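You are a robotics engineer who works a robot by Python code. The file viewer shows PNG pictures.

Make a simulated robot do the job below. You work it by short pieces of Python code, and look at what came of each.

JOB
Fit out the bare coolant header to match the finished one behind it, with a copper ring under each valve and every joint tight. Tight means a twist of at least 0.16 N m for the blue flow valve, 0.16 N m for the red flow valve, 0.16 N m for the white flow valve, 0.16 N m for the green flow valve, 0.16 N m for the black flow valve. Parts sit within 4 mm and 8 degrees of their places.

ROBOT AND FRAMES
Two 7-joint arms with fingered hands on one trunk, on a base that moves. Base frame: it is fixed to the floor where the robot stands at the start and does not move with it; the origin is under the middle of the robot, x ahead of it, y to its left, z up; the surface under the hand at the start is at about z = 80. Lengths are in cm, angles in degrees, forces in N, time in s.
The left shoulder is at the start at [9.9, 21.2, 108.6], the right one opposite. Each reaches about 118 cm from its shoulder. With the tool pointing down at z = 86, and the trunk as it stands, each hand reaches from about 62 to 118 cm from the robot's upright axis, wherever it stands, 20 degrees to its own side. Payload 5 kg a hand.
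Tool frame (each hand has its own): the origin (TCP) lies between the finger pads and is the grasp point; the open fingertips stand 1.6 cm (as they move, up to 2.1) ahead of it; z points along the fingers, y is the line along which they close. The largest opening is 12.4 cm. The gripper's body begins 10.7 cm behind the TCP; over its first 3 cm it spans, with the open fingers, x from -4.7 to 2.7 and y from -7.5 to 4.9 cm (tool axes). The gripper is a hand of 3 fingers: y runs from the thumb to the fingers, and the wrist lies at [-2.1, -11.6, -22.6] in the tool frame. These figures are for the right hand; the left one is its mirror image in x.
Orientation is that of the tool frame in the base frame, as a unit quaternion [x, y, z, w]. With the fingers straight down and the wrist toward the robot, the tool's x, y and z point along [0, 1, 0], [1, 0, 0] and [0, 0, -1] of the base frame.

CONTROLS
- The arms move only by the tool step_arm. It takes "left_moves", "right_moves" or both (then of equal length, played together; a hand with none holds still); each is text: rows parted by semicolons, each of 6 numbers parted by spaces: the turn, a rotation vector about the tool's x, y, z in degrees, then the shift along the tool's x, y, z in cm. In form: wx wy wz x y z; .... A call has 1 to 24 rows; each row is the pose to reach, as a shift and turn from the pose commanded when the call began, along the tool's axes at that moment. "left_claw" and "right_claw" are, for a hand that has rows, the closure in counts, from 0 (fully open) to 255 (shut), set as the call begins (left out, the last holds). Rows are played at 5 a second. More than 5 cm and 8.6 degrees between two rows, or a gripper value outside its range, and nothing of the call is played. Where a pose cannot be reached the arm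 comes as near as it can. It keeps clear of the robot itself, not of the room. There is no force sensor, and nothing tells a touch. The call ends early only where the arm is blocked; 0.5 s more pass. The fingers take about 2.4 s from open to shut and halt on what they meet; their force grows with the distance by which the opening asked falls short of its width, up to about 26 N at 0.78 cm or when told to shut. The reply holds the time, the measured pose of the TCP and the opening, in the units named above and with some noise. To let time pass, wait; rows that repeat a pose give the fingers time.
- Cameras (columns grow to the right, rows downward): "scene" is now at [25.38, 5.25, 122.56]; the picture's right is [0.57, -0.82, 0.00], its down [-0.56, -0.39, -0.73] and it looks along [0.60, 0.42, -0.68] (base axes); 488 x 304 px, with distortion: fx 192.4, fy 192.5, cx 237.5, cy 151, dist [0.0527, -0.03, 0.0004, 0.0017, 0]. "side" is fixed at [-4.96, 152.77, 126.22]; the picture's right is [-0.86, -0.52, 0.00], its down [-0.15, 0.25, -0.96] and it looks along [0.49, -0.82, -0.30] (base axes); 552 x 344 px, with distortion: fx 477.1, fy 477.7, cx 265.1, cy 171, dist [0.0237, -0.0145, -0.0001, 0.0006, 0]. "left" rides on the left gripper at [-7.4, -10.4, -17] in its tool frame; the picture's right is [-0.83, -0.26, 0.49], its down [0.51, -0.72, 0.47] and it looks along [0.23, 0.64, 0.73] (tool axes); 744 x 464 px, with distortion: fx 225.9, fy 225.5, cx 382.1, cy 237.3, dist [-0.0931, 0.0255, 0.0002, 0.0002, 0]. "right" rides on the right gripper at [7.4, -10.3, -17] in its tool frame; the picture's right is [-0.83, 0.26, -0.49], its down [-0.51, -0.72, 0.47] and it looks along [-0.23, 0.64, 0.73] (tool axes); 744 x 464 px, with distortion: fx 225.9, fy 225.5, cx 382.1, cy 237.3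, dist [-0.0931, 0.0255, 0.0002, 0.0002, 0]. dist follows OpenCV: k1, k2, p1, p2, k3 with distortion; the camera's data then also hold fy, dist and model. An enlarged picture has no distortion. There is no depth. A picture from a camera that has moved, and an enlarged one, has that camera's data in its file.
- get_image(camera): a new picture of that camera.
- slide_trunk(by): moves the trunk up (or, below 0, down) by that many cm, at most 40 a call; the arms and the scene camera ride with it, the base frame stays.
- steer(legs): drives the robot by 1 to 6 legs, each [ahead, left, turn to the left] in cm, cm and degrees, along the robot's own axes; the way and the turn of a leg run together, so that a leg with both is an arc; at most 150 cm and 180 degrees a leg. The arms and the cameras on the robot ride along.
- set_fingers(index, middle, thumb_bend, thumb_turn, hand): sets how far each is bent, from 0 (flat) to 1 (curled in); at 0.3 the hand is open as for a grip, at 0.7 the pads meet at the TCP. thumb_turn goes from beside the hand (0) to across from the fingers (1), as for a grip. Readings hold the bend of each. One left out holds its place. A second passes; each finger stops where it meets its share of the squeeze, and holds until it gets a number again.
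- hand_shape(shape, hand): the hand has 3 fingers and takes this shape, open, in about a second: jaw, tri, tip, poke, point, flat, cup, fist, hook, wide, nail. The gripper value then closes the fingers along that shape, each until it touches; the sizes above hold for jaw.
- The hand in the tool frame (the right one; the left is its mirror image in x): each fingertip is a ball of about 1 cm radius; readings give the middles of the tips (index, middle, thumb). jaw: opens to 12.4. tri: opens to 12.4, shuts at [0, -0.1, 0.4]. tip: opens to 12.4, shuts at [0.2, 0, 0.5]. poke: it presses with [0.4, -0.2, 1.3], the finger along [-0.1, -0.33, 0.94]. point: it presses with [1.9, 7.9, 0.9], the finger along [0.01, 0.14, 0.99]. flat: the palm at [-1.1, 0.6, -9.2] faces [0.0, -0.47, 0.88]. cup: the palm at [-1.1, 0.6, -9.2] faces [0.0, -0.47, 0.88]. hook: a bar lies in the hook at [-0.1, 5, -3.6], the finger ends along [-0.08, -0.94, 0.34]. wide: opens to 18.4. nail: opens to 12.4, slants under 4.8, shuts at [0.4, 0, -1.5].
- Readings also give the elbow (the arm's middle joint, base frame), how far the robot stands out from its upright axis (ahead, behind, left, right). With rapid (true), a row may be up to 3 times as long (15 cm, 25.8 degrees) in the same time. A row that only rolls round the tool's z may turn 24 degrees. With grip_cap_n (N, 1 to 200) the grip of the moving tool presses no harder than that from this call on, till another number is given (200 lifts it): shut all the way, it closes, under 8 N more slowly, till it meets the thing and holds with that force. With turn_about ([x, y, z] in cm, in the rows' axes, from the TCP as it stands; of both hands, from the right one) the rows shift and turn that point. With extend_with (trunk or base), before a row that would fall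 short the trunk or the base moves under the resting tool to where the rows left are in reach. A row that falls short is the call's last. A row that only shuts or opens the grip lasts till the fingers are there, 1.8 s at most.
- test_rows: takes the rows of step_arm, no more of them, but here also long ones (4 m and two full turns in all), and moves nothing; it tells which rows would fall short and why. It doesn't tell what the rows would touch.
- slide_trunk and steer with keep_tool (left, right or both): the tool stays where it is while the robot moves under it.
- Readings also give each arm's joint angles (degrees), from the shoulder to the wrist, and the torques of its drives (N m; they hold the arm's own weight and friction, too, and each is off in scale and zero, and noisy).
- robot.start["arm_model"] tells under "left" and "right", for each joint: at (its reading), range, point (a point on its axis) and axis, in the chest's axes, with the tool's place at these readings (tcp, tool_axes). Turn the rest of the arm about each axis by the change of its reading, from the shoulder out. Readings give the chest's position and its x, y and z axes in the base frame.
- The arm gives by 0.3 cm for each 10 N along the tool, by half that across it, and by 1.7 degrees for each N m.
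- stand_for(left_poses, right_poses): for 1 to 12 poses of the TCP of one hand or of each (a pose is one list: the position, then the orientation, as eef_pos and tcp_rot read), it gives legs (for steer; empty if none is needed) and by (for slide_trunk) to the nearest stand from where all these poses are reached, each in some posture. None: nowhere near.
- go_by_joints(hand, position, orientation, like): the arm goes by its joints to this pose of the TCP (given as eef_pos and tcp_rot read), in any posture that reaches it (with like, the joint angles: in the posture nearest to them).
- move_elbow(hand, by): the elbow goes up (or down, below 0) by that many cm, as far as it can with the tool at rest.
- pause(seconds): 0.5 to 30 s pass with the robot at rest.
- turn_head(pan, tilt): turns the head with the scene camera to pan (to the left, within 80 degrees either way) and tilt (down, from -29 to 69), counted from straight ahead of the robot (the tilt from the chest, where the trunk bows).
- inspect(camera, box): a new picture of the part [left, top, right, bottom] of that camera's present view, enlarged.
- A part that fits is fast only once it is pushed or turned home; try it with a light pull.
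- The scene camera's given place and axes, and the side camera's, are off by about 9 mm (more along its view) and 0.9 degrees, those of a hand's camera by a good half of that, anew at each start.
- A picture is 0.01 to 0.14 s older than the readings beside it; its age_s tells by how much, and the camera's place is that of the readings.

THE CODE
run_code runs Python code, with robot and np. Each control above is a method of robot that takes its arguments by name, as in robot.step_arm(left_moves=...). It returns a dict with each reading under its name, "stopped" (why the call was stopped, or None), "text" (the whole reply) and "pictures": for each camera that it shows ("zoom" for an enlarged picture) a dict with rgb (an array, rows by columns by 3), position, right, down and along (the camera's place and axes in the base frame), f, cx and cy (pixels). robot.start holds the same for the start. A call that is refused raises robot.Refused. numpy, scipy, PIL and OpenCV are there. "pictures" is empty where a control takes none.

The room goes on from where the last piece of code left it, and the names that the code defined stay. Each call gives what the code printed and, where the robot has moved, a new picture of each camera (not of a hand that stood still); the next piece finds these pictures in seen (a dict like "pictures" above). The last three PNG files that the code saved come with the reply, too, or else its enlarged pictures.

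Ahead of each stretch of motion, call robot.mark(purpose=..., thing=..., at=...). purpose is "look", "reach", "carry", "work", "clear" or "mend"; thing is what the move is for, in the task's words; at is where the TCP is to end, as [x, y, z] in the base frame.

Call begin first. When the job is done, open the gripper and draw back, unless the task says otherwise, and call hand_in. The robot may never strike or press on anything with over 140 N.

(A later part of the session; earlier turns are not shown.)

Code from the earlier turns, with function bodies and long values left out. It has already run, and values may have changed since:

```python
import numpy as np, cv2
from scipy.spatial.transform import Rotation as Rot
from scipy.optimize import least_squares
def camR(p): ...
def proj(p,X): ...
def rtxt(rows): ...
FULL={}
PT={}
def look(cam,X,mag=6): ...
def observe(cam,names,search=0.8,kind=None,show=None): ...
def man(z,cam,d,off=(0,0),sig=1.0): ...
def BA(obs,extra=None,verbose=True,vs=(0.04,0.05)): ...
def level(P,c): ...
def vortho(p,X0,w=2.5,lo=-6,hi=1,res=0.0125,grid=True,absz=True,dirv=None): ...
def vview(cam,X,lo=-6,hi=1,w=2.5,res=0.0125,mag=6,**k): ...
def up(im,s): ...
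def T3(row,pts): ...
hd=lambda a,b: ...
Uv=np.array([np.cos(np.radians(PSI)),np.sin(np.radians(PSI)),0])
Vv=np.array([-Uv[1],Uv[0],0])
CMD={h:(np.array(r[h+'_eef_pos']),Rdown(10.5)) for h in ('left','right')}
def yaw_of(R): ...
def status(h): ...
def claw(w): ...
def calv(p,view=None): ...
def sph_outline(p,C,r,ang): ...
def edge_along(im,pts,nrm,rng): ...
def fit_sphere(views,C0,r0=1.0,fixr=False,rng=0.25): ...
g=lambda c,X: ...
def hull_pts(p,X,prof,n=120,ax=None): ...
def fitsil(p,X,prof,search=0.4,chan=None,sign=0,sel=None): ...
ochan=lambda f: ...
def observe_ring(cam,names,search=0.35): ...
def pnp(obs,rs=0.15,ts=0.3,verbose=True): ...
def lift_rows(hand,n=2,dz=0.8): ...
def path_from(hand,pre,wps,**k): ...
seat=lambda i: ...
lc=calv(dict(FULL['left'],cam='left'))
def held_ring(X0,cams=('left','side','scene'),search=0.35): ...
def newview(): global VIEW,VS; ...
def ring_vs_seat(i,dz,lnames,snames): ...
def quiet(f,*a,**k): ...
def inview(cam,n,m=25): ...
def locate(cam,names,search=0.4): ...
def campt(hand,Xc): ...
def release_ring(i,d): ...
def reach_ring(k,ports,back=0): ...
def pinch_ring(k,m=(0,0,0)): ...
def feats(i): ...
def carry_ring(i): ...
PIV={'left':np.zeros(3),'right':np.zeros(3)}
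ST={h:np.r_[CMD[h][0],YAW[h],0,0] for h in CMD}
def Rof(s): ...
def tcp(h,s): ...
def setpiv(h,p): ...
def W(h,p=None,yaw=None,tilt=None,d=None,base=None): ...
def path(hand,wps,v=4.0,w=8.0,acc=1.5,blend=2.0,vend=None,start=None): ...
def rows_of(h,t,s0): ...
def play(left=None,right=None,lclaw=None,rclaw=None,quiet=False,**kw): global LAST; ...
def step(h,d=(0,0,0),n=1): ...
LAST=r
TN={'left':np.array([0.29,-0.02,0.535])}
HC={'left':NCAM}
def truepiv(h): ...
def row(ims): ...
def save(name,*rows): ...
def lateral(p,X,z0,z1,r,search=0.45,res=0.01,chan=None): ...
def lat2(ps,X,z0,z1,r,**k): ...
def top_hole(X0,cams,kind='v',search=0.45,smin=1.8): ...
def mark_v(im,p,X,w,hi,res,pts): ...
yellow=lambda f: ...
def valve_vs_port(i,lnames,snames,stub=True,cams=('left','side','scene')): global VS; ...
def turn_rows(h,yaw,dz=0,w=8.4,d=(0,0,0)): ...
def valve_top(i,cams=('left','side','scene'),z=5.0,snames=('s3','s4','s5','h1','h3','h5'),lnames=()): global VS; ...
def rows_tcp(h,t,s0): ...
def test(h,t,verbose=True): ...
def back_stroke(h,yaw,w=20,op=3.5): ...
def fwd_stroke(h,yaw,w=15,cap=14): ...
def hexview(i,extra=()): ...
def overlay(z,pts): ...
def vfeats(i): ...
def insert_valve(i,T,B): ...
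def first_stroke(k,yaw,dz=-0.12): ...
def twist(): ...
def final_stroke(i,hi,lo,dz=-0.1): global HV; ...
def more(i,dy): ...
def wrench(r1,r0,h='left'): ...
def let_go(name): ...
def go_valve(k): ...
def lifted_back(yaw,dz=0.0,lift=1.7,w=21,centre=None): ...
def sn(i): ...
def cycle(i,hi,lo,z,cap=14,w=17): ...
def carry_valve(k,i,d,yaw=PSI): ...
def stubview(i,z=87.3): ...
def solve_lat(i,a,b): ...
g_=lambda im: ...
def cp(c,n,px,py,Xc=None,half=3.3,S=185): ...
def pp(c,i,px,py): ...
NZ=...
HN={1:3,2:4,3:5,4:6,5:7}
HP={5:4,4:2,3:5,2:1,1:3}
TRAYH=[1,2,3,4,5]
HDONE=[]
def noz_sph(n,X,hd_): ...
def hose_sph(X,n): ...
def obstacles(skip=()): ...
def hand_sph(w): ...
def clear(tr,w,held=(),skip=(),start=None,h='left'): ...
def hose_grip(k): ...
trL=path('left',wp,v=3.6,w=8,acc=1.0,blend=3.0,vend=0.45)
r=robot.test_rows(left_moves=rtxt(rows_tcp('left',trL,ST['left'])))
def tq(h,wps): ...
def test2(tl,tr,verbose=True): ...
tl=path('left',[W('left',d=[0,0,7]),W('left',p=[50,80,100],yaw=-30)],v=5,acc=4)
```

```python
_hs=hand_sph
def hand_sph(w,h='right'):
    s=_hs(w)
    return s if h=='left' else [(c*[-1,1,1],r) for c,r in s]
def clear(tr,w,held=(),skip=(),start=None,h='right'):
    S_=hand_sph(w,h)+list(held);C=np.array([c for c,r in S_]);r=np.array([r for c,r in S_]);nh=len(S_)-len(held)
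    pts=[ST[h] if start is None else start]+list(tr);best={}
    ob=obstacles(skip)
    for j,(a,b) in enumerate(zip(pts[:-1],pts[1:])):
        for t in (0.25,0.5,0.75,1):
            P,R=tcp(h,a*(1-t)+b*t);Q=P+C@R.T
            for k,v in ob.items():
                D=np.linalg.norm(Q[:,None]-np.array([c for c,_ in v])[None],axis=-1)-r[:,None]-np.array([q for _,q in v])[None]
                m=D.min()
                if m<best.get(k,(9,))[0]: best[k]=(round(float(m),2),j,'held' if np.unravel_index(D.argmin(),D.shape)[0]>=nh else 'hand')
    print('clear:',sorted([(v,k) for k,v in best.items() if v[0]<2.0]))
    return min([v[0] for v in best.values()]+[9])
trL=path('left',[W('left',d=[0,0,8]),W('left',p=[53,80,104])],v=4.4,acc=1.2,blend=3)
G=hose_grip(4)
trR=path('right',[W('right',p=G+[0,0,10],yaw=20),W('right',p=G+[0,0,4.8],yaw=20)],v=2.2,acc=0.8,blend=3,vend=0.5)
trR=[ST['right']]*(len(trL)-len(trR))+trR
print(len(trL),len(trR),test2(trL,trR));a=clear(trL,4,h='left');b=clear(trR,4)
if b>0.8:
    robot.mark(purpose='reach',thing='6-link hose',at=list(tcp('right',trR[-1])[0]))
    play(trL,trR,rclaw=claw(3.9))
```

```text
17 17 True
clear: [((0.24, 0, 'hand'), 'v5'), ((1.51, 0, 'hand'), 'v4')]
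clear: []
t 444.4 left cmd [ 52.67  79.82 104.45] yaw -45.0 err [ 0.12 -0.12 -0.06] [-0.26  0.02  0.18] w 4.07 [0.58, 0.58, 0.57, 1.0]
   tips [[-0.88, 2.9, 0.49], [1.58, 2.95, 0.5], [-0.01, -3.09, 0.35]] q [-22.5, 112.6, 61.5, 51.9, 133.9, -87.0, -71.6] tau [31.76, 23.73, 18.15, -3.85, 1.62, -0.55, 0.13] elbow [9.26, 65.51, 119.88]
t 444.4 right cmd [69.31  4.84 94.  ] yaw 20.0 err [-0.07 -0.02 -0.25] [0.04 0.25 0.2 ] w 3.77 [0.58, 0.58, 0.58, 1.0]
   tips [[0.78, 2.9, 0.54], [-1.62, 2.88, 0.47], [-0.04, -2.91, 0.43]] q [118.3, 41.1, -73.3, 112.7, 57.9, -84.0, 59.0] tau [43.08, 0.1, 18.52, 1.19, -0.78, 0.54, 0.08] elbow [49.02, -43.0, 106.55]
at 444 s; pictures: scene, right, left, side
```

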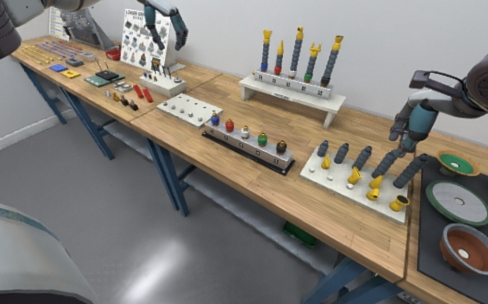

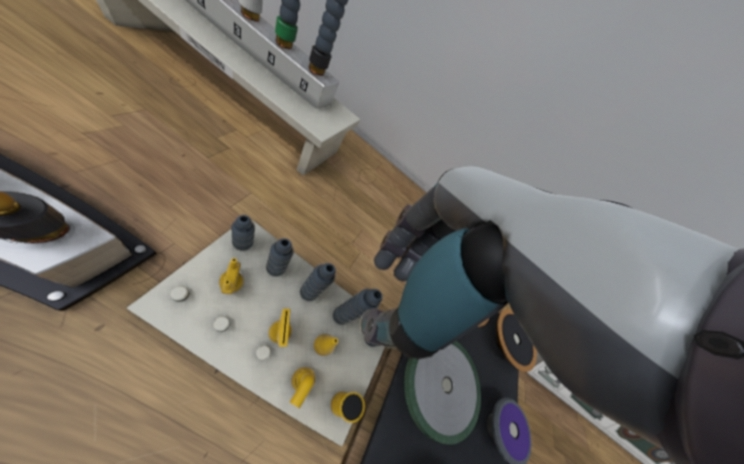

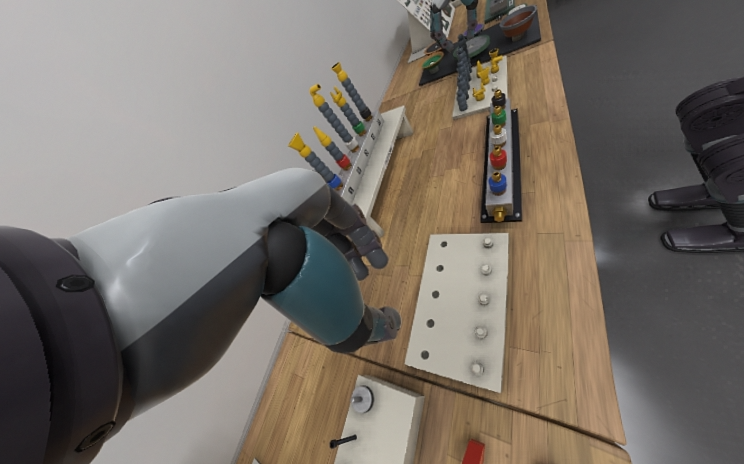

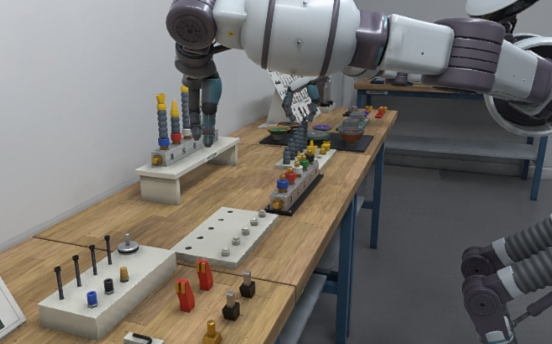

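```python
newview();locate('right',['h1','h2','h3','h4'],search=0.7);locate('scene',['h1','h2','h3','w1','w2','w3','w4','w5'])
def tool_cam(h):
    p=dict(FULL[h],cam=h);R=Rot.from_quat(RD[h+'_tcp_rot']).as_matrix();P=np.array(RD[h+'_eef_pos'])
    return R.T@(p['position']-P),R.T@camR(p)
RD=robot.get_image(camera='right')
for h in ('left','right'): print(h,*tool_cam(h))
print('piv left in cam',end=' ');pl=truepiv('left');lc=calv(dict(FULL['left'],cam='left'));XL=camR(lc).T@(pl-lc['position']);print(XL)
def camcrop(h,Xc,half=4.5,S=450,mirror=False):
    p=dict(FULL[h],cam=h);X=p['position']+camR(p)@Xc;u,v=proj(p,X)[0];H,W_=p['rgb'].shape[:2];w=W_/3;hh=H/3
    z=robot.inspect(camera=h,box=[int(u-w/2),int(v-hh/2),int(u+w/2),int(v+hh/2)])['pictures']['zoom']
    a=np.linspace(-half,half,2*S);Bb,Aa=np.meshgrid(a,a,indexing='ij')
    Q=np.stack([Xc[0]+(-Aa if mirror else Aa),Xc[1]+Bb,np.full_like(Aa,Xc[2])],-1).reshape(-1,3)@camR(p).T+p['position']
    uv=proj(z,Q).reshape(2*S,2*S,2).astype(np.float32);return cv2.remap(z['rgb'],uv[...,0],uv[...,1],cv2.INTER_CUBIC)
IL=camcrop('left',XL,5.5,mirror=True);IR=camcrop('right',XL*[-1,1,1],5.5)
save('z1.png',[g_(IL),g_(IR)])
print(RD['left_fingertips'],RD['right_fingertips'])
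```

```text
right ['h1', 'h2', 'h3', 'h4'] pnp right [ 0.01 -0.01 -0.   -0.09 -0.1  -0.03] res mm [-0.06 -0.01  0.1   0.03 -0.01 -0.01 -0.02 -0.01]
scene ['h1', 'h2', 'h3', 'w1', 'w2', 'w3', 'w4', 'w5'] pnp scene [-0.01  0.01  0.01 -0.02 -0.01 -0.02] res mm [ 0.04  0.07 -0.02 -0.   -0.   -0.03 -0.04  0.02  0.08 -0.04 -0.04  0.04  0.02 -0.08 -0.04  0.01]
Traceback (most recent call last):
  File "code127", line 6, in <module>
    for h in ('left','right'): print(h,*tool_cam(h))
                                        ~~~~~~~~^^^
  File "code127", line 3, in tool_cam
    p=dict(FULL[h],cam=h);R=Rot.from_quat(RD[h+'_tcp_rot']).as_matrix();P=np.array(RD[h+'_eef_pos'])
                                          ~~^^^^^^^^^^^^^^
KeyError: 'left_tcp_rot'
at 444 s; pictures: 2438_zoom.png, 2439_zoom.png, 2440_zoom.png
```

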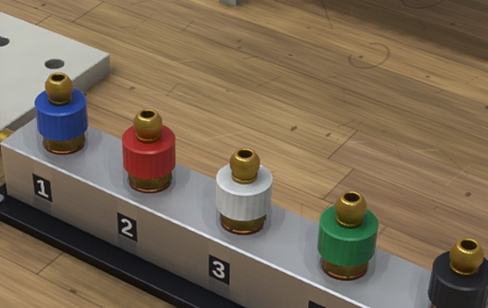

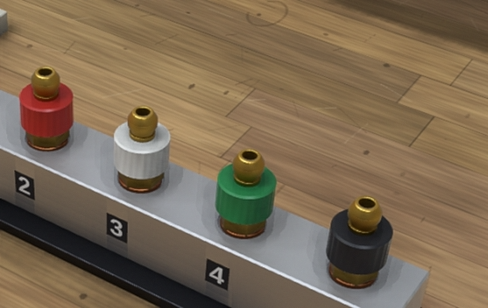

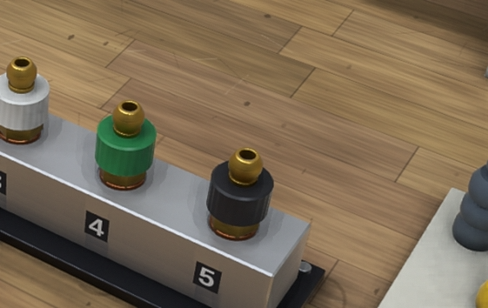

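```python
RD=LAST
for h in ('left','right'): print(h,*tool_cam(h))
print('piv left in cam',end=' ');pl=truepiv('left');lc=calv(dict(FULL['left'],cam='left'));XL=camR(lc).T@(pl-lc['position']);print(XL)
def camcrop(h,Xc,half=4.5,S=450,mirror=False):
    p=dict(FULL[h],cam=h);X=p['position']+camR(p)@Xc;u,v=proj(p,X)[0];H,W_=p['rgb'].shape[:2];w=W_/3;hh=H/3
    z=robot.inspect(camera=h,box=[int(u-w/2),int(v-hh/2),int(u+w/2),int(v+hh/2)])['pictures']['zoom']
    a=np.linspace(-half,half,2*S);Bb,Aa=np.meshgrid(a,a,indexing='ij')
    Q=np.stack([Xc[0]+(-Aa if mirror else Aa),Xc[1]+Bb,np.full_like(Aa,Xc[2])],-1).reshape(-1,3)@camR(p).T+p['position']
    uv=proj(z,Q).reshape(2*S,2*S,2).astype(np.float32);return cv2.remap(z['rgb'],uv[...,0],uv[...,1],cv2.INTER_CUBIC)
IL=camcrop('left',XL,5.5,mirror=True);IR=camcrop('right',XL*[-1,1,1],5.5)
save('z1.png',[g_(IL),g_(IR)])
print(RD['left_fingertips'],RD['right_fingertips'])
```

```text
left [ -7.33 -10.56 -17.25] [[-0.83  0.51  0.23]
 [-0.26 -0.72  0.64]
 [ 0.49  0.47  0.73]]
right [  7.14 -10.33 -17.  ] [[-0.83 -0.51 -0.23]
 [ 0.26 -0.72  0.64]
 [-0.49  0.47  0.73]]
piv left in cam [-0.54  4.85 20.82]
[[-0.88, 2.9, 0.49], [1.58, 2.95, 0.5], [-0.01, -3.09, 0.35]] [[0.78, 2.9, 0.54], [-1.62, 2.88, 0.47], [-0.04, -2.91, 0.43]]
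at 444 s; pictures: z1.png
```

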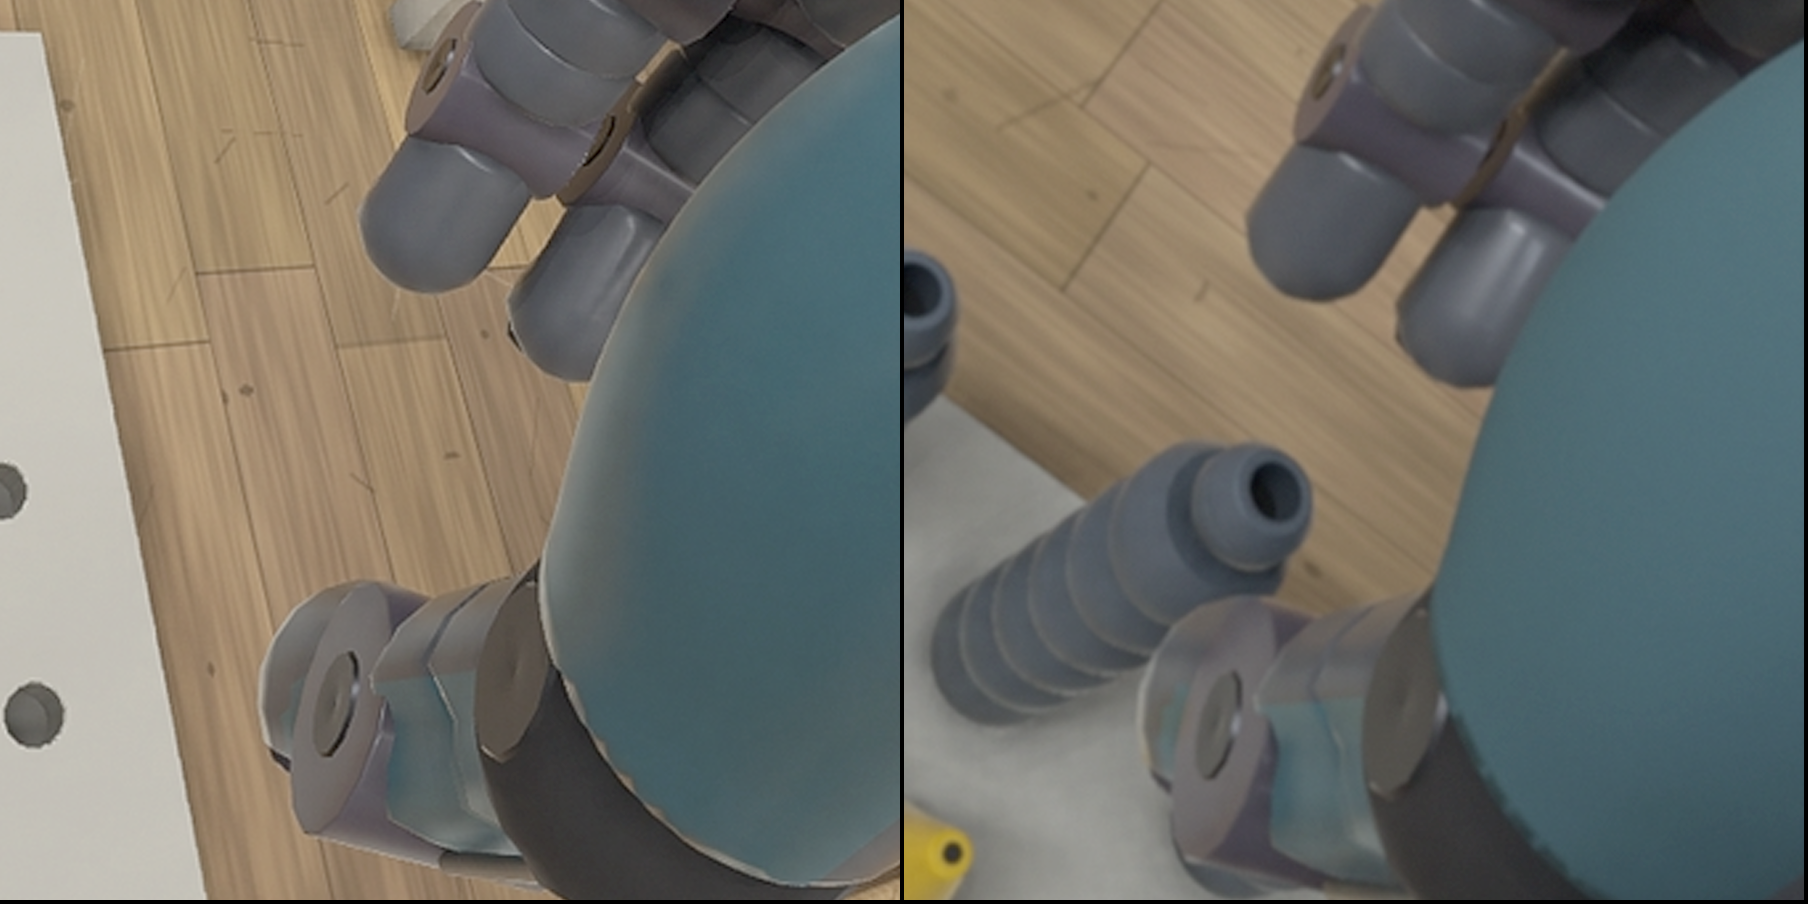

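```python
HC['right']=np.array([0.32,4.89,20.34]);TN['right']=-np.array([-0.36,0.1,0.45])
tp=truepiv('right');print('true',tp,'cmd',ST['right'][:3],'ERR',tp-ST['right'][:3],'vs reading',tp-(np.array(LAST['right_eef_pos'])+Rot.from_quat(LAST['right_tcp_rot']).as_matrix()@PIV['right']),'to hose',tp-PT['h4'])
# check with the scene camera: draw predicted fingertips
R=Rot.from_quat(LAST['right_tcp_rot']).as_matrix();P0=tp-R@PIV['right'];ims=[]
for c in ('scene','right','left'):
    z=calv(look(c,tp,6 if c!='right' else 4));im=cv2.resize(g_(z['rgb']),None,fx=2,fy=2,interpolation=cv2.INTER_CUBIC)
    for t in LAST['right_fingertips']:
        for q in sph_outline(z,P0+R@np.array(t),0.95,np.arange(0,360,12)): cv2.circle(im,tuple(np.round(q*2+0.5).astype(int)),1,(0,255,0),-1)
    ims.append(im)
save('z1.png',ims[:1],ims[1:2])
```

```text
true [69.25  4.56 93.49] cmd [69.53  4.54 93.55] ERR [-0.28  0.03 -0.06] vs reading [-0.21  0.05  0.19] to hose [-0.28  0.03  1.86]
at 444 s; pictures: z1.png
```

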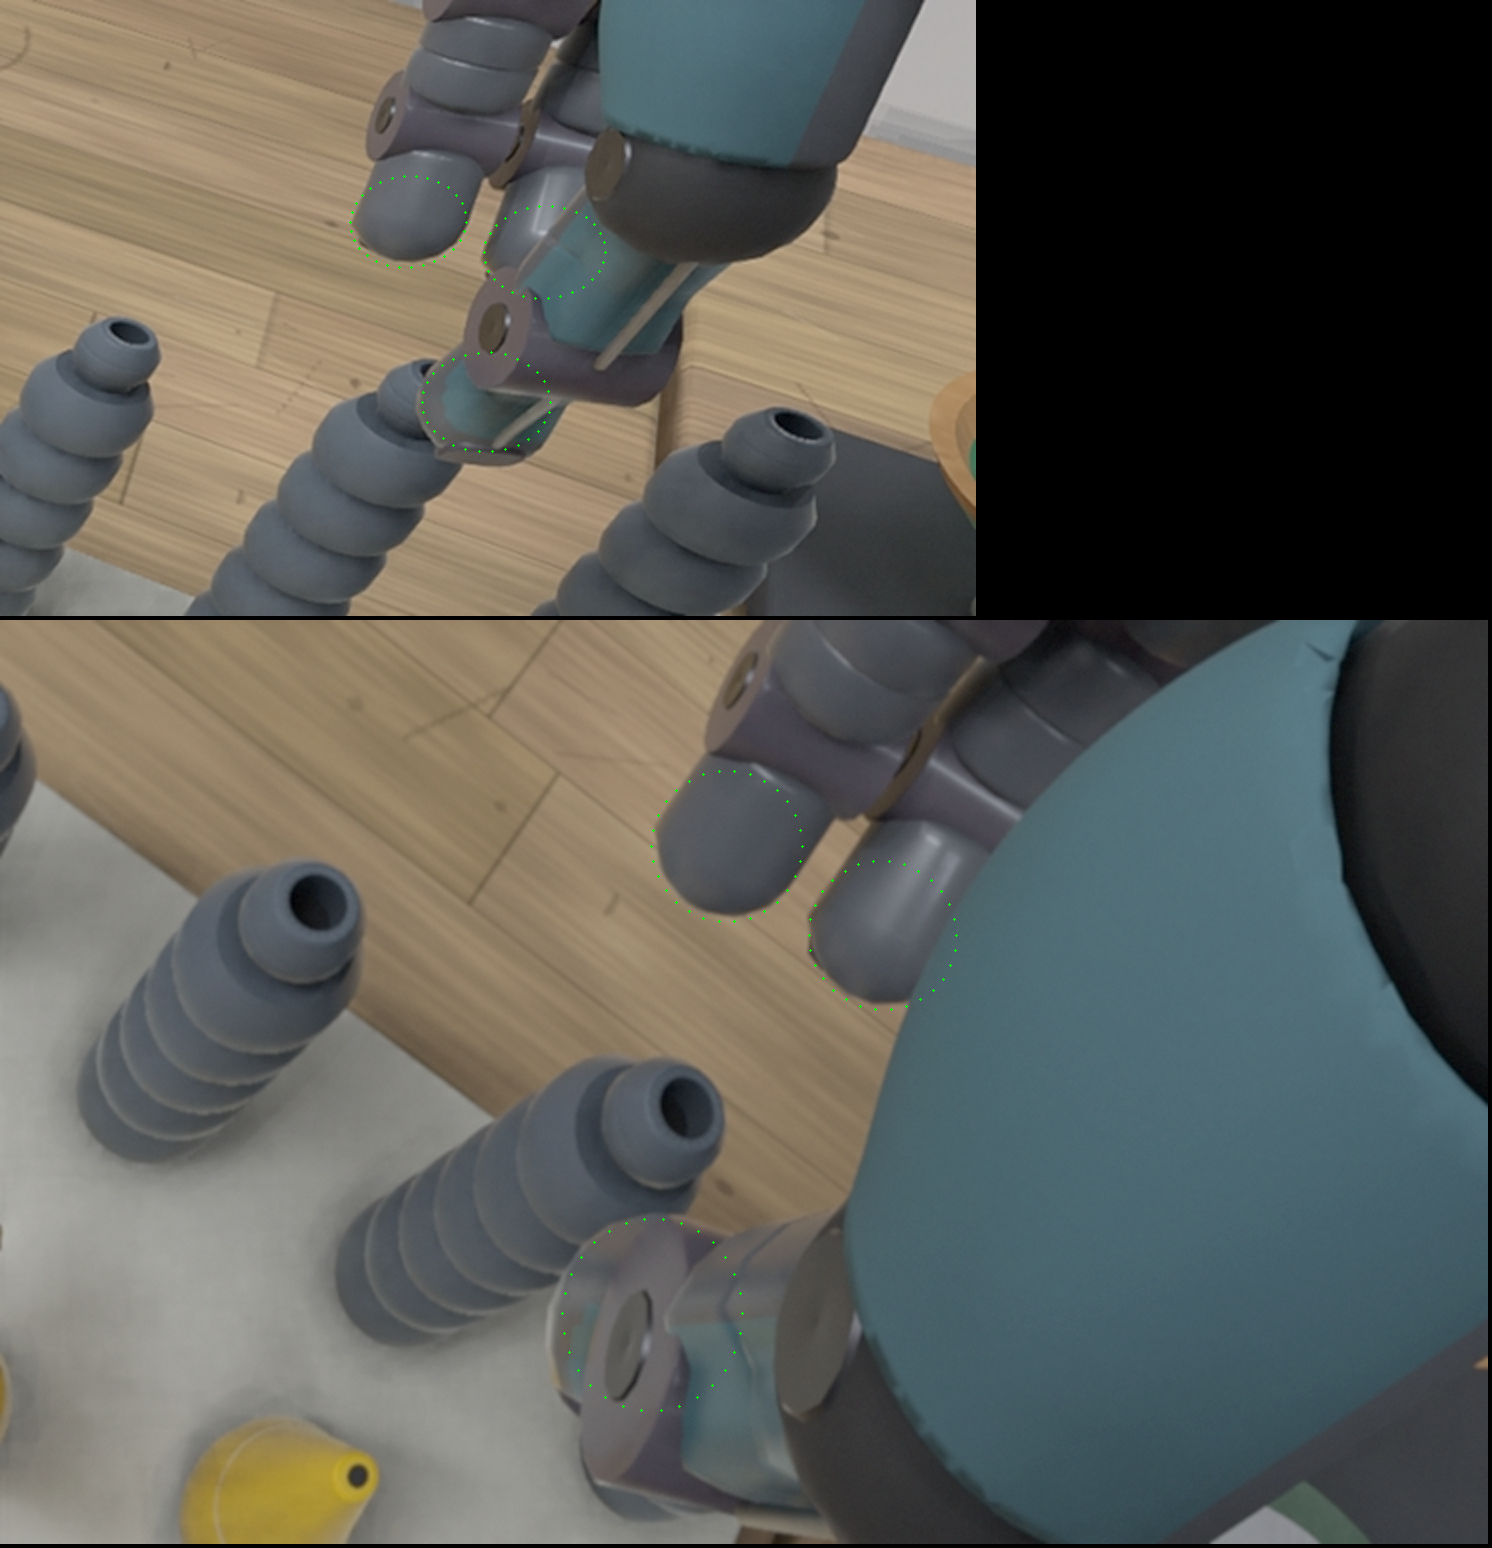

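```python
def hfeats(): return ['h%d'%k for k in TRAYH]
def wfeats(): return ['w%d'%i for i in range(1,6) if i not in HDONE]
def rpiv(names=None,search=0.45):
    newview();quiet(locate,'right',names or hfeats()+wfeats(),search);tp=truepiv('right')
    rd=np.array(LAST['right_eef_pos'])+Rot.from_quat(LAST['right_tcp_rot']).as_matrix()@PIV['right']
    print('true-cmd',tp-ST['right'][:3],'true-reading',tp-rd);return tp
m=hose_grip(4)-tp
robot.mark(purpose='reach',thing='6-link hose',at=list(CMD['right'][0]+m))
tr=path('right',[W('right',d=m*[1,1,0.3]),W('right',d=m)],v=1.6,acc=0.8,vend=0.45);clear(tr,3.8)
play(right=tr)
tp=rpiv(['h1','h2','h3']);print('to grip',tp-hose_grip(4))
save('z1.png',[g_(look('right',tp,4)['rgb']),g_(look('scene',tp,6)['rgb'])])
```

```text
clear: [((0.46, 4, 'hand'), 'h4')]
t 445.9 right cmd [69.59  4.82 89.26] yaw 20.0 err [ 0.12 -0.11 -0.19] [0.04 0.25 0.2 ] w 3.77 [0.58, 0.58, 0.58, 1.0]
   tips [[0.78, 2.9, 0.54], [-1.62, 2.88, 0.47], [-0.04, -2.91, 0.43]] q [115.0, 41.7, -75.4, 112.7, 54.1, -80.8, 59.8] tau [42.33, -0.4, 18.3, 2.02, -0.73, 0.55, 0.07] elbow [48.48, -43.63, 104.4]
true-cmd [-0.21 -0.06 -0.05] true-reading [-0.33  0.04  0.14]
to grip [ 0.07 -0.09  0.01]
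at 446 s; pictures: scene, right, side, z1.png
```

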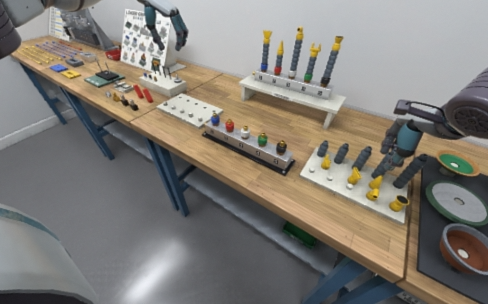

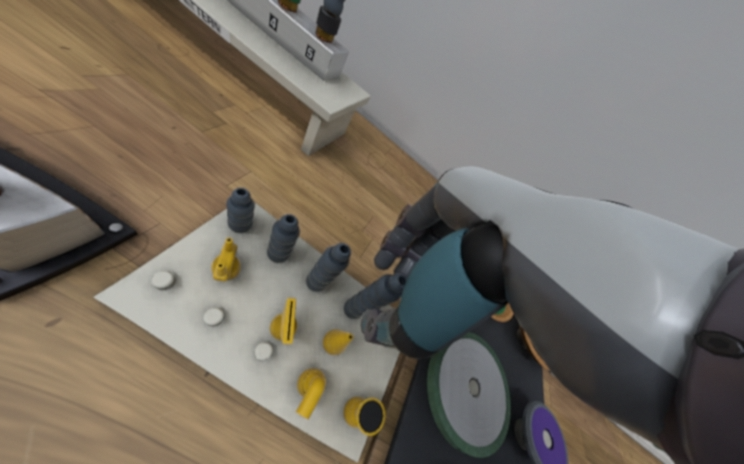

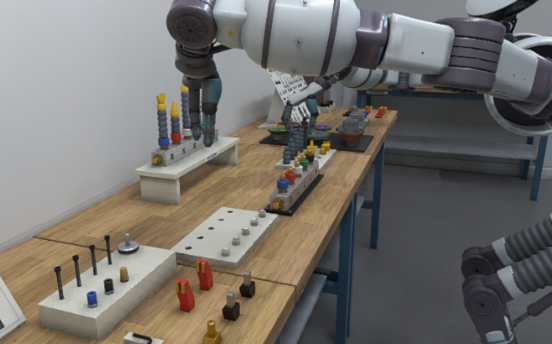

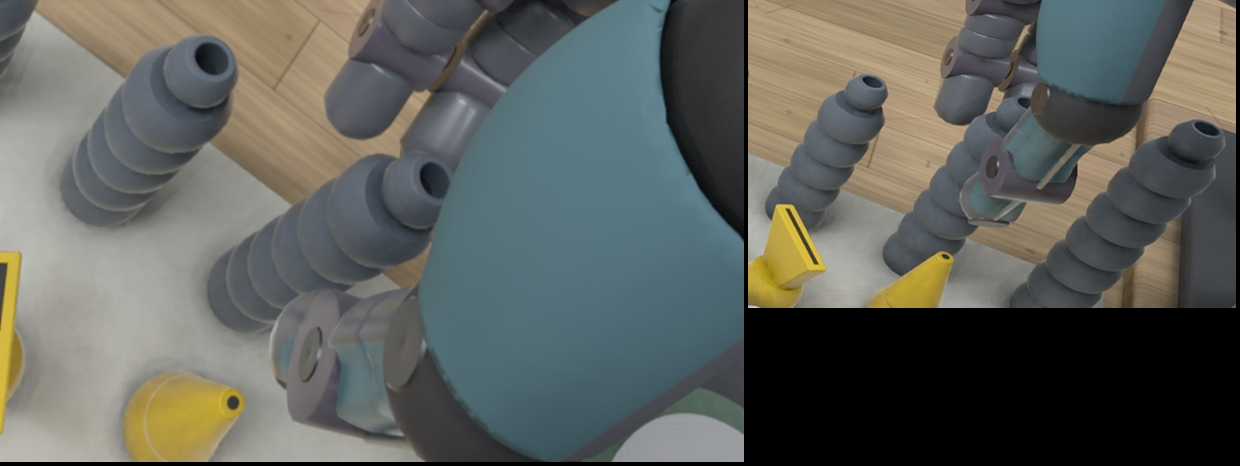

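```python
play(right=step('right'),rclaw=255,grip_cap_n=20)
tp=rpiv(['h1','h2','h3']);print('to grip',tp-hose_grip(4))
quiet(locate,'scene',['h1','h2','h3','h5','w1','w3','w5'])
X=np.r_[PT['h4'][:2],86]
save('z1.png',[g_(look('right',tp,4)['rgb'])]+[g_(vortho(calv(look(c,X,4 if c=='right' else 6)),X,2.5,-6,6.5,0.0167)) for c in ('right','scene')])
```

```text
t 447.2 right cmd [69.59  4.82 89.26] yaw 20.0 err [ 0.04 -0.09 -0.15] [-0.03  0.16  0.36] w 1.44 [0.66, 0.67, 0.63, 1.0]
   tips [[0.89, 1.49, 0.59], [-1.62, 1.46, 0.49], [0.05, -2.27, 0.42]] q [115.0, 41.7, -75.4, 112.7, 54.1, -80.9, 59.8] tau [41.88, 0.11, 18.01, 2.28, -0.71, 0.49, 0.1] elbow [48.48, -43.63, 104.4]
true-cmd [-0.2  -0.03 -0.01] true-reading [-0.24  0.05  0.14]
to grip [ 0.08 -0.06  0.05]
at 447 s; pictures: scene, right, side, z1.png
```

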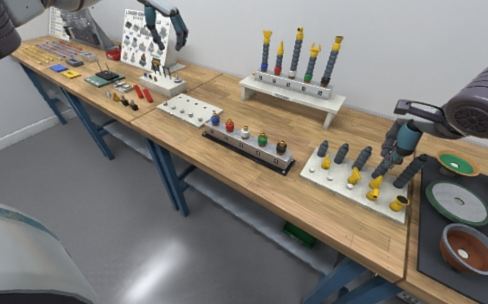

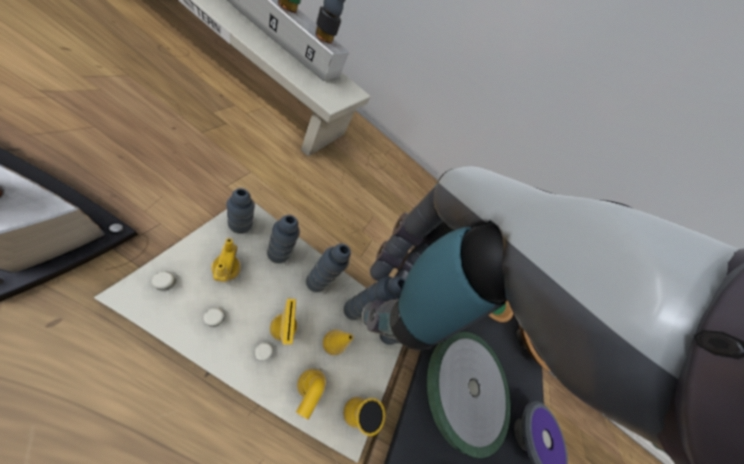

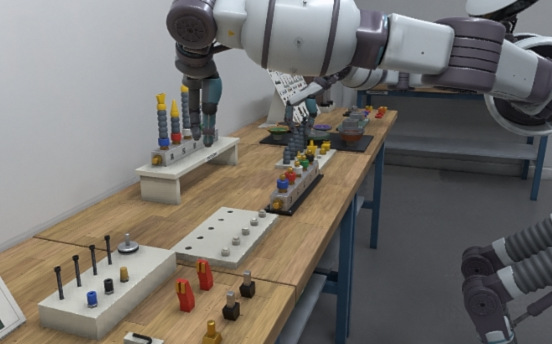

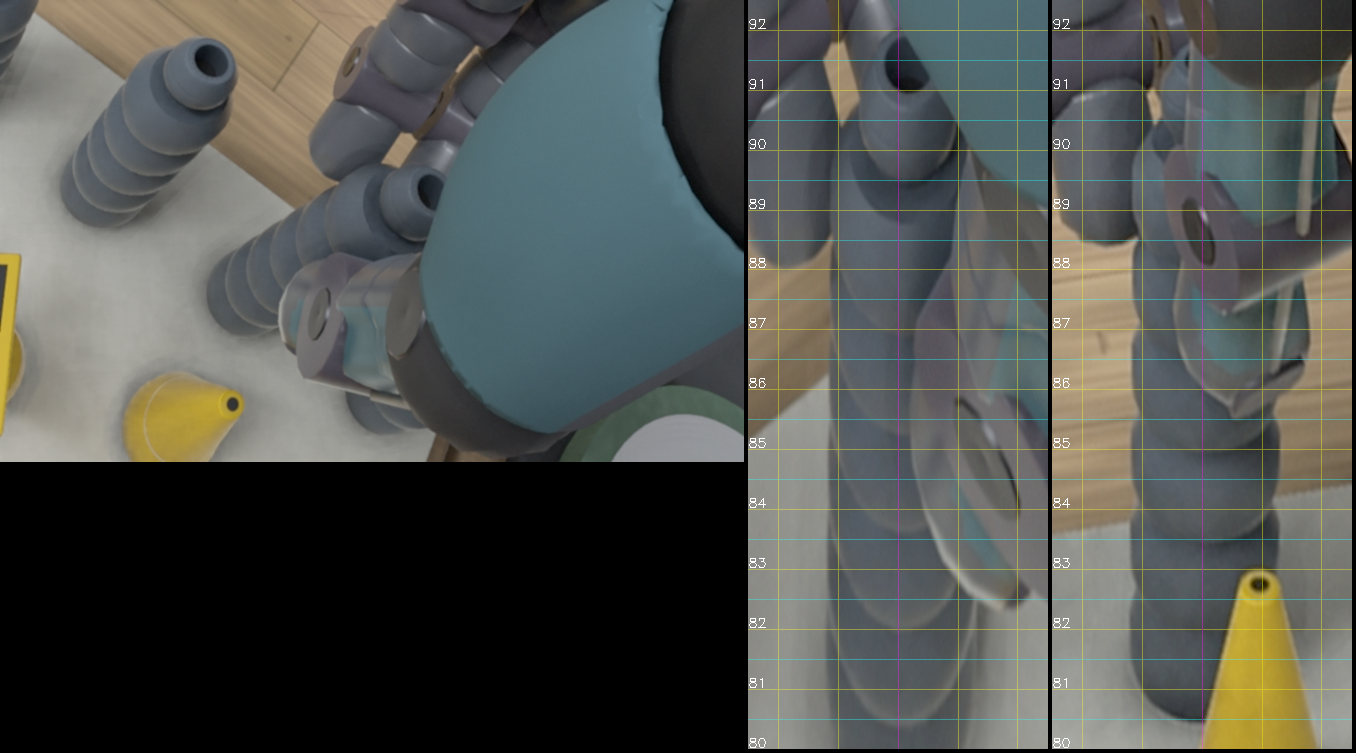

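```python
setpiv('right',[-0.36,-0.15,0.45])
def held_hose(n):
    L=1.5*(n-1);p=PIV['right'];return [(p+[0,0,L-c[2]],r) for c,r in hose_sph(np.zeros(3),n)]+[(p+[0.7*np.cos(a),0.7*np.sin(a),L-0.35],0.35) for a in np.arange(0,6.2,0.8)]
ERRR=np.array([-0.22,-0.02,0.08])
def uv(u,v,z): return np.r_[(PT['h1']+u*Uv+v*Vv)[:2],z]
TRAYH.remove(4)
Hv=PT['w5']+[0,0,7.5+0.7]-ERRR
wp=[W('right',d=[0,0,2.0]),W('right',d=[0,0,6.8]),W('right',p=uv(-6.5,-9,Hv[2]+0.8),yaw=24),W('right',p=Hv+[0,0,0.8],yaw=25),W('right',p=Hv,yaw=25)]
tr=path('right',wp,v=3.0,acc=0.6,blend=2.5,vend=0.4);print(len(tr),test('right',tr));c=clear(tr,2.3,held_hose(6))
if c>0.5:
    robot.mark(purpose='carry',thing='6-link hose',at=list(tcp('right',W('right',p=Hv-[0,0,2.1],yaw=25))[0]))
    play(right=tr)
```

```text
18 True
clear: [((0.01, 17, 'held'), 'v5'), ((1.66, 5, 'held'), 'h3'), ((1.74, 0, 'held'), 'cone')]
at 447 s; pictures: scene, side
```

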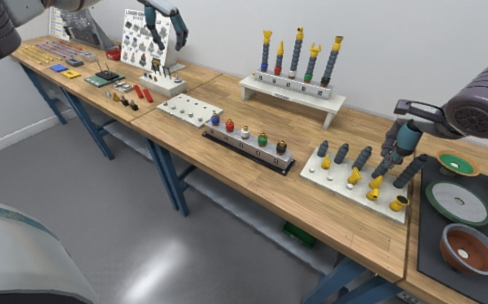

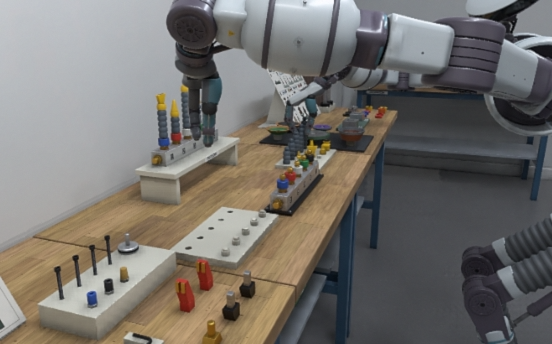

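```python
robot.mark(purpose='carry',thing='6-link hose',at=list(tcp('right',W('right',p=Hv-[0,0,2.1],yaw=25))[0]))
play(right=tr)
def views(i,zc,lo,hi,cams=('side','scene','left','right'),w=2.4,res=0.0125):
    X=np.r_[PT['w%d'%i][:2],zc];out={}
    for c in cams: out[c]=calv(look(c,X))
    return out,[g_(vortho(out[c],X,w,lo,hi,res)) for c in cams]
def loc_all(i):
    newview();f=[n for n in wfeats() if n!='w%d'%i]
    for c in ('scene','left','right'): locate(c,f+(hfeats() if c!='left' else []))
loc_all(5)
V,ims=views(5,90,-3,6);save('z1.png',ims)
```

```text
t 451.3 right cmd [54.95 28.01 98.05] yaw 25.0 err [ 0.14 -0.07 -0.2 ] [-0.13  0.22 -0.09] w 1.2 [0.67, 0.67, 0.65, 1.0]
   tips [[0.74, 1.38, 0.47], [-1.65, 1.43, 0.4], [0.07, -1.86, 0.29]] q [124.8, 13.8, -76.7, 109.6, 57.3, -95.1, 75.9] tau [43.41, -1.27, 18.0, 0.25, -0.97, 0.29, 0.13] elbow [54.06, -21.0, 110.58]
scene ['w1', 'w2', 'w3', 'w4', 'h1', 'h2', 'h3', 'h5'] pnp scene [-0.01 -0.    0.02 -0.03 -0.01 -0.03] res mm [-0.05  0.03  0.1  -0.12  0.01  0.01  0.02  0.03 -0.05  0.13 -0.05  0.02 -0.04 -0.11  0.08 -0.  ]
left ['w1', 'w2', 'w3', 'w4'] pnp left [ 0.01  0.   -0.    0.   -0.21 -0.04] res mm [-0.    0.01 -0.04 -0.03  0.06  0.01 -0.02  0.01]
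right ['w1', 'w2', 'w3', 'w4', 'h3', 'h5'] pnp right [ 0.04 -0.04 -0.07 -0.06  0.02 -0.02] res mm [ 0.03 -0.05 -0.    0.02 -0.07  0.04  0.    0.03  0.09 -0.   -0.04 -0.04]
at 451 s; pictures: scene, right, side, z1.png
```

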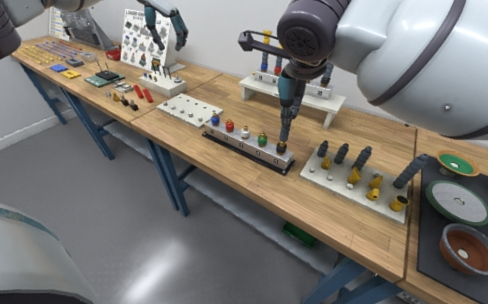

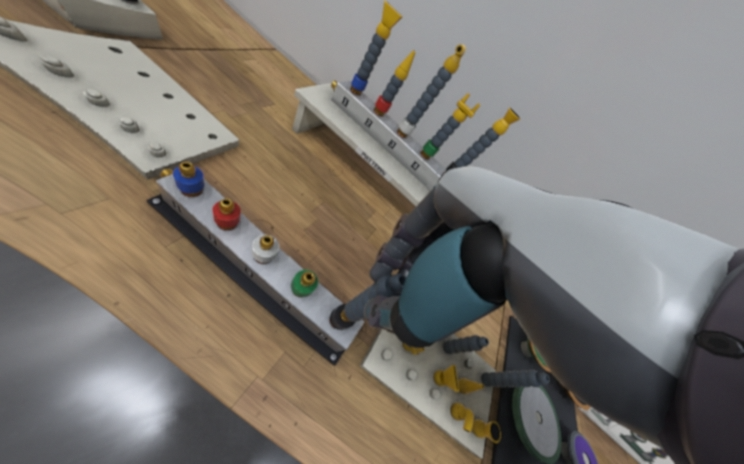

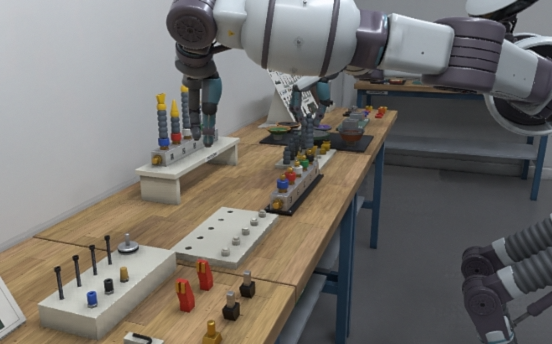

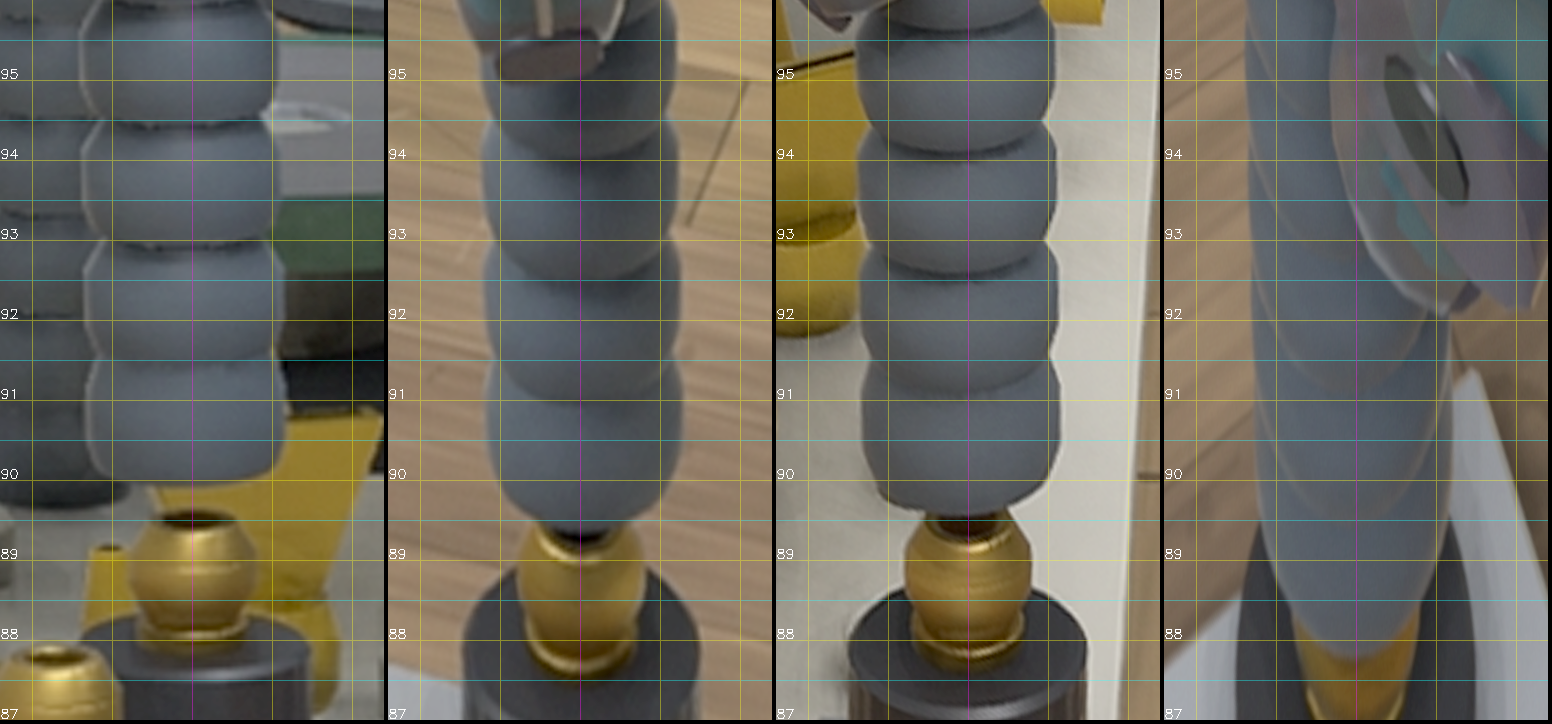

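```python
def axis_at(V,X,z0,z1,r=1.235,cams=None,chan=None,search=0.5,verbose=True):
    cams=cams or list(V);A,b=zip(*[lateral(V[c],X,z0,z1,r,search=search,chan=chan) for c in cams]);A=np.array(A);b=np.array(b)
    s=least_squares(lambda x:(A@x-b)/0.03,np.zeros(2),loss='cauchy');x=s.x
    if verbose: print('z %.1f'%((z0+z1)/2),dict(zip(cams,b.round(2))),'->',x,'res',(A@x-b).round(2))
    return x
b0=axis_at(V,PT['w5'],90.65,91.1)
b1=axis_at(V,PT['w5'],93.65,94.1,cams=['side','scene','left'])
ball=axis_at(V,PT['w5'],88.7,88.9,r=0.79,cams=['side','scene','left'],search=0.25)
print('tilt',np.degrees((b1-b0)/3))
tp=truepiv('right');print(tp-PT['w5'],tp-ST['right'][:3])
```

```text
z 90.9 {'side': np.float64(-0.08), 'scene': np.float64(0.05), 'left': np.float64(-0.1), 'right': np.float64(-0.04)} -> [0.1  0.01] res [-0.01 -0.01  0.    0.01]
z 93.9 {'side': np.float64(-0.16), 'scene': np.float64(0.0), 'left': np.float64(-0.13)} -> [0.13 0.07] res [ 0.01 -0.   -0.01]
z 88.8 {'side': np.float64(-0.01), 'scene': np.float64(0.01), 'left': np.float64(0.0)} -> [ 0.01 -0.01] res [ 0.01 -0.   -0.01]
tilt [0.57 1.31]
[-0.03  0.09  7.99] [-0.25  0.07 -0.13]
at 451 s; pictures: none, as the robot has not moved
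```

```python
robot.mark(purpose='work',thing='6-link hose',at=list(CMD['right'][0]+[-0.09,-0.01,-2.3]))
r0=dict(LAST)
m=np.array([-0.10,-0.02,-2.2])
play(right=path('right',[W('right',d=m*[1,1,0.25]),W('right',d=m)],v=0.5,acc=0.4,vend=0.2))
wrench(LAST,r0,'right')
loc_all(5)
V,ims=views(5,90,-3.5,6);save('z1.png',ims)
tp=truepiv('right');print(tp-PT['w5'],tp-ST['right'][:3])
```

```text
t 452.8 right cmd [54.85 27.99 95.85] yaw 25.0 err [-0.05  0.02 -0.12] [ 0.03  0.25 -0.09] w 1.23 [0.67, 0.68, 0.65, 1.0]
   tips [[0.74, 1.38, 0.47], [-1.65, 1.43, 0.4], [0.07, -1.86, 0.29]] q [123.2, 14.0, -77.7, 110.3, 55.5, -94.5, 76.5] tau [42.66, -2.33, 16.52, 0.55, -0.73, 0.13, 0.12] elbow [54.12, -21.26, 109.42]
by torques: F [-1.25  1.73 -1.84] M [-0.48 -0.26 -0.3 ] | spring-back [-0.29  0.07 -2.12] [ 0.16  0.03 -0.  ]
scene ['w1', 'w2', 'w3', 'w4', 'h1', 'h2', 'h3', 'h5'] pnp scene [-0.02 -0.02  0.   -0.   -0.   -0.01] res mm [-0.06 -0.    0.11 -0.12 -0.03  0.01  0.03  0.05  0.01  0.18 -0.06  0.04 -0.02 -0.06  0.03 -0.08]
left ['w1', 'w2', 'w3', 'w4'] pnp left [ 0.02  0.01  0.02 -0.04 -0.17 -0.07] res mm [-0.07  0.03  0.01 -0.05  0.05 -0.    0.    0.02]
right ['w1', 'w2', 'w3', 'w4', 'h3'] pnp right [ 0.02  0.01 -0.11 -0.07 -0.09  0.02] res mm [ 0.07 -0.06 -0.03  0.05 -0.02  0.   -0.06  0.1   0.04 -0.09]
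[-0.16  0.11  6.01] [-0.28  0.11  0.09]
at 453 s; pictures: scene, right, side, z1.png
```

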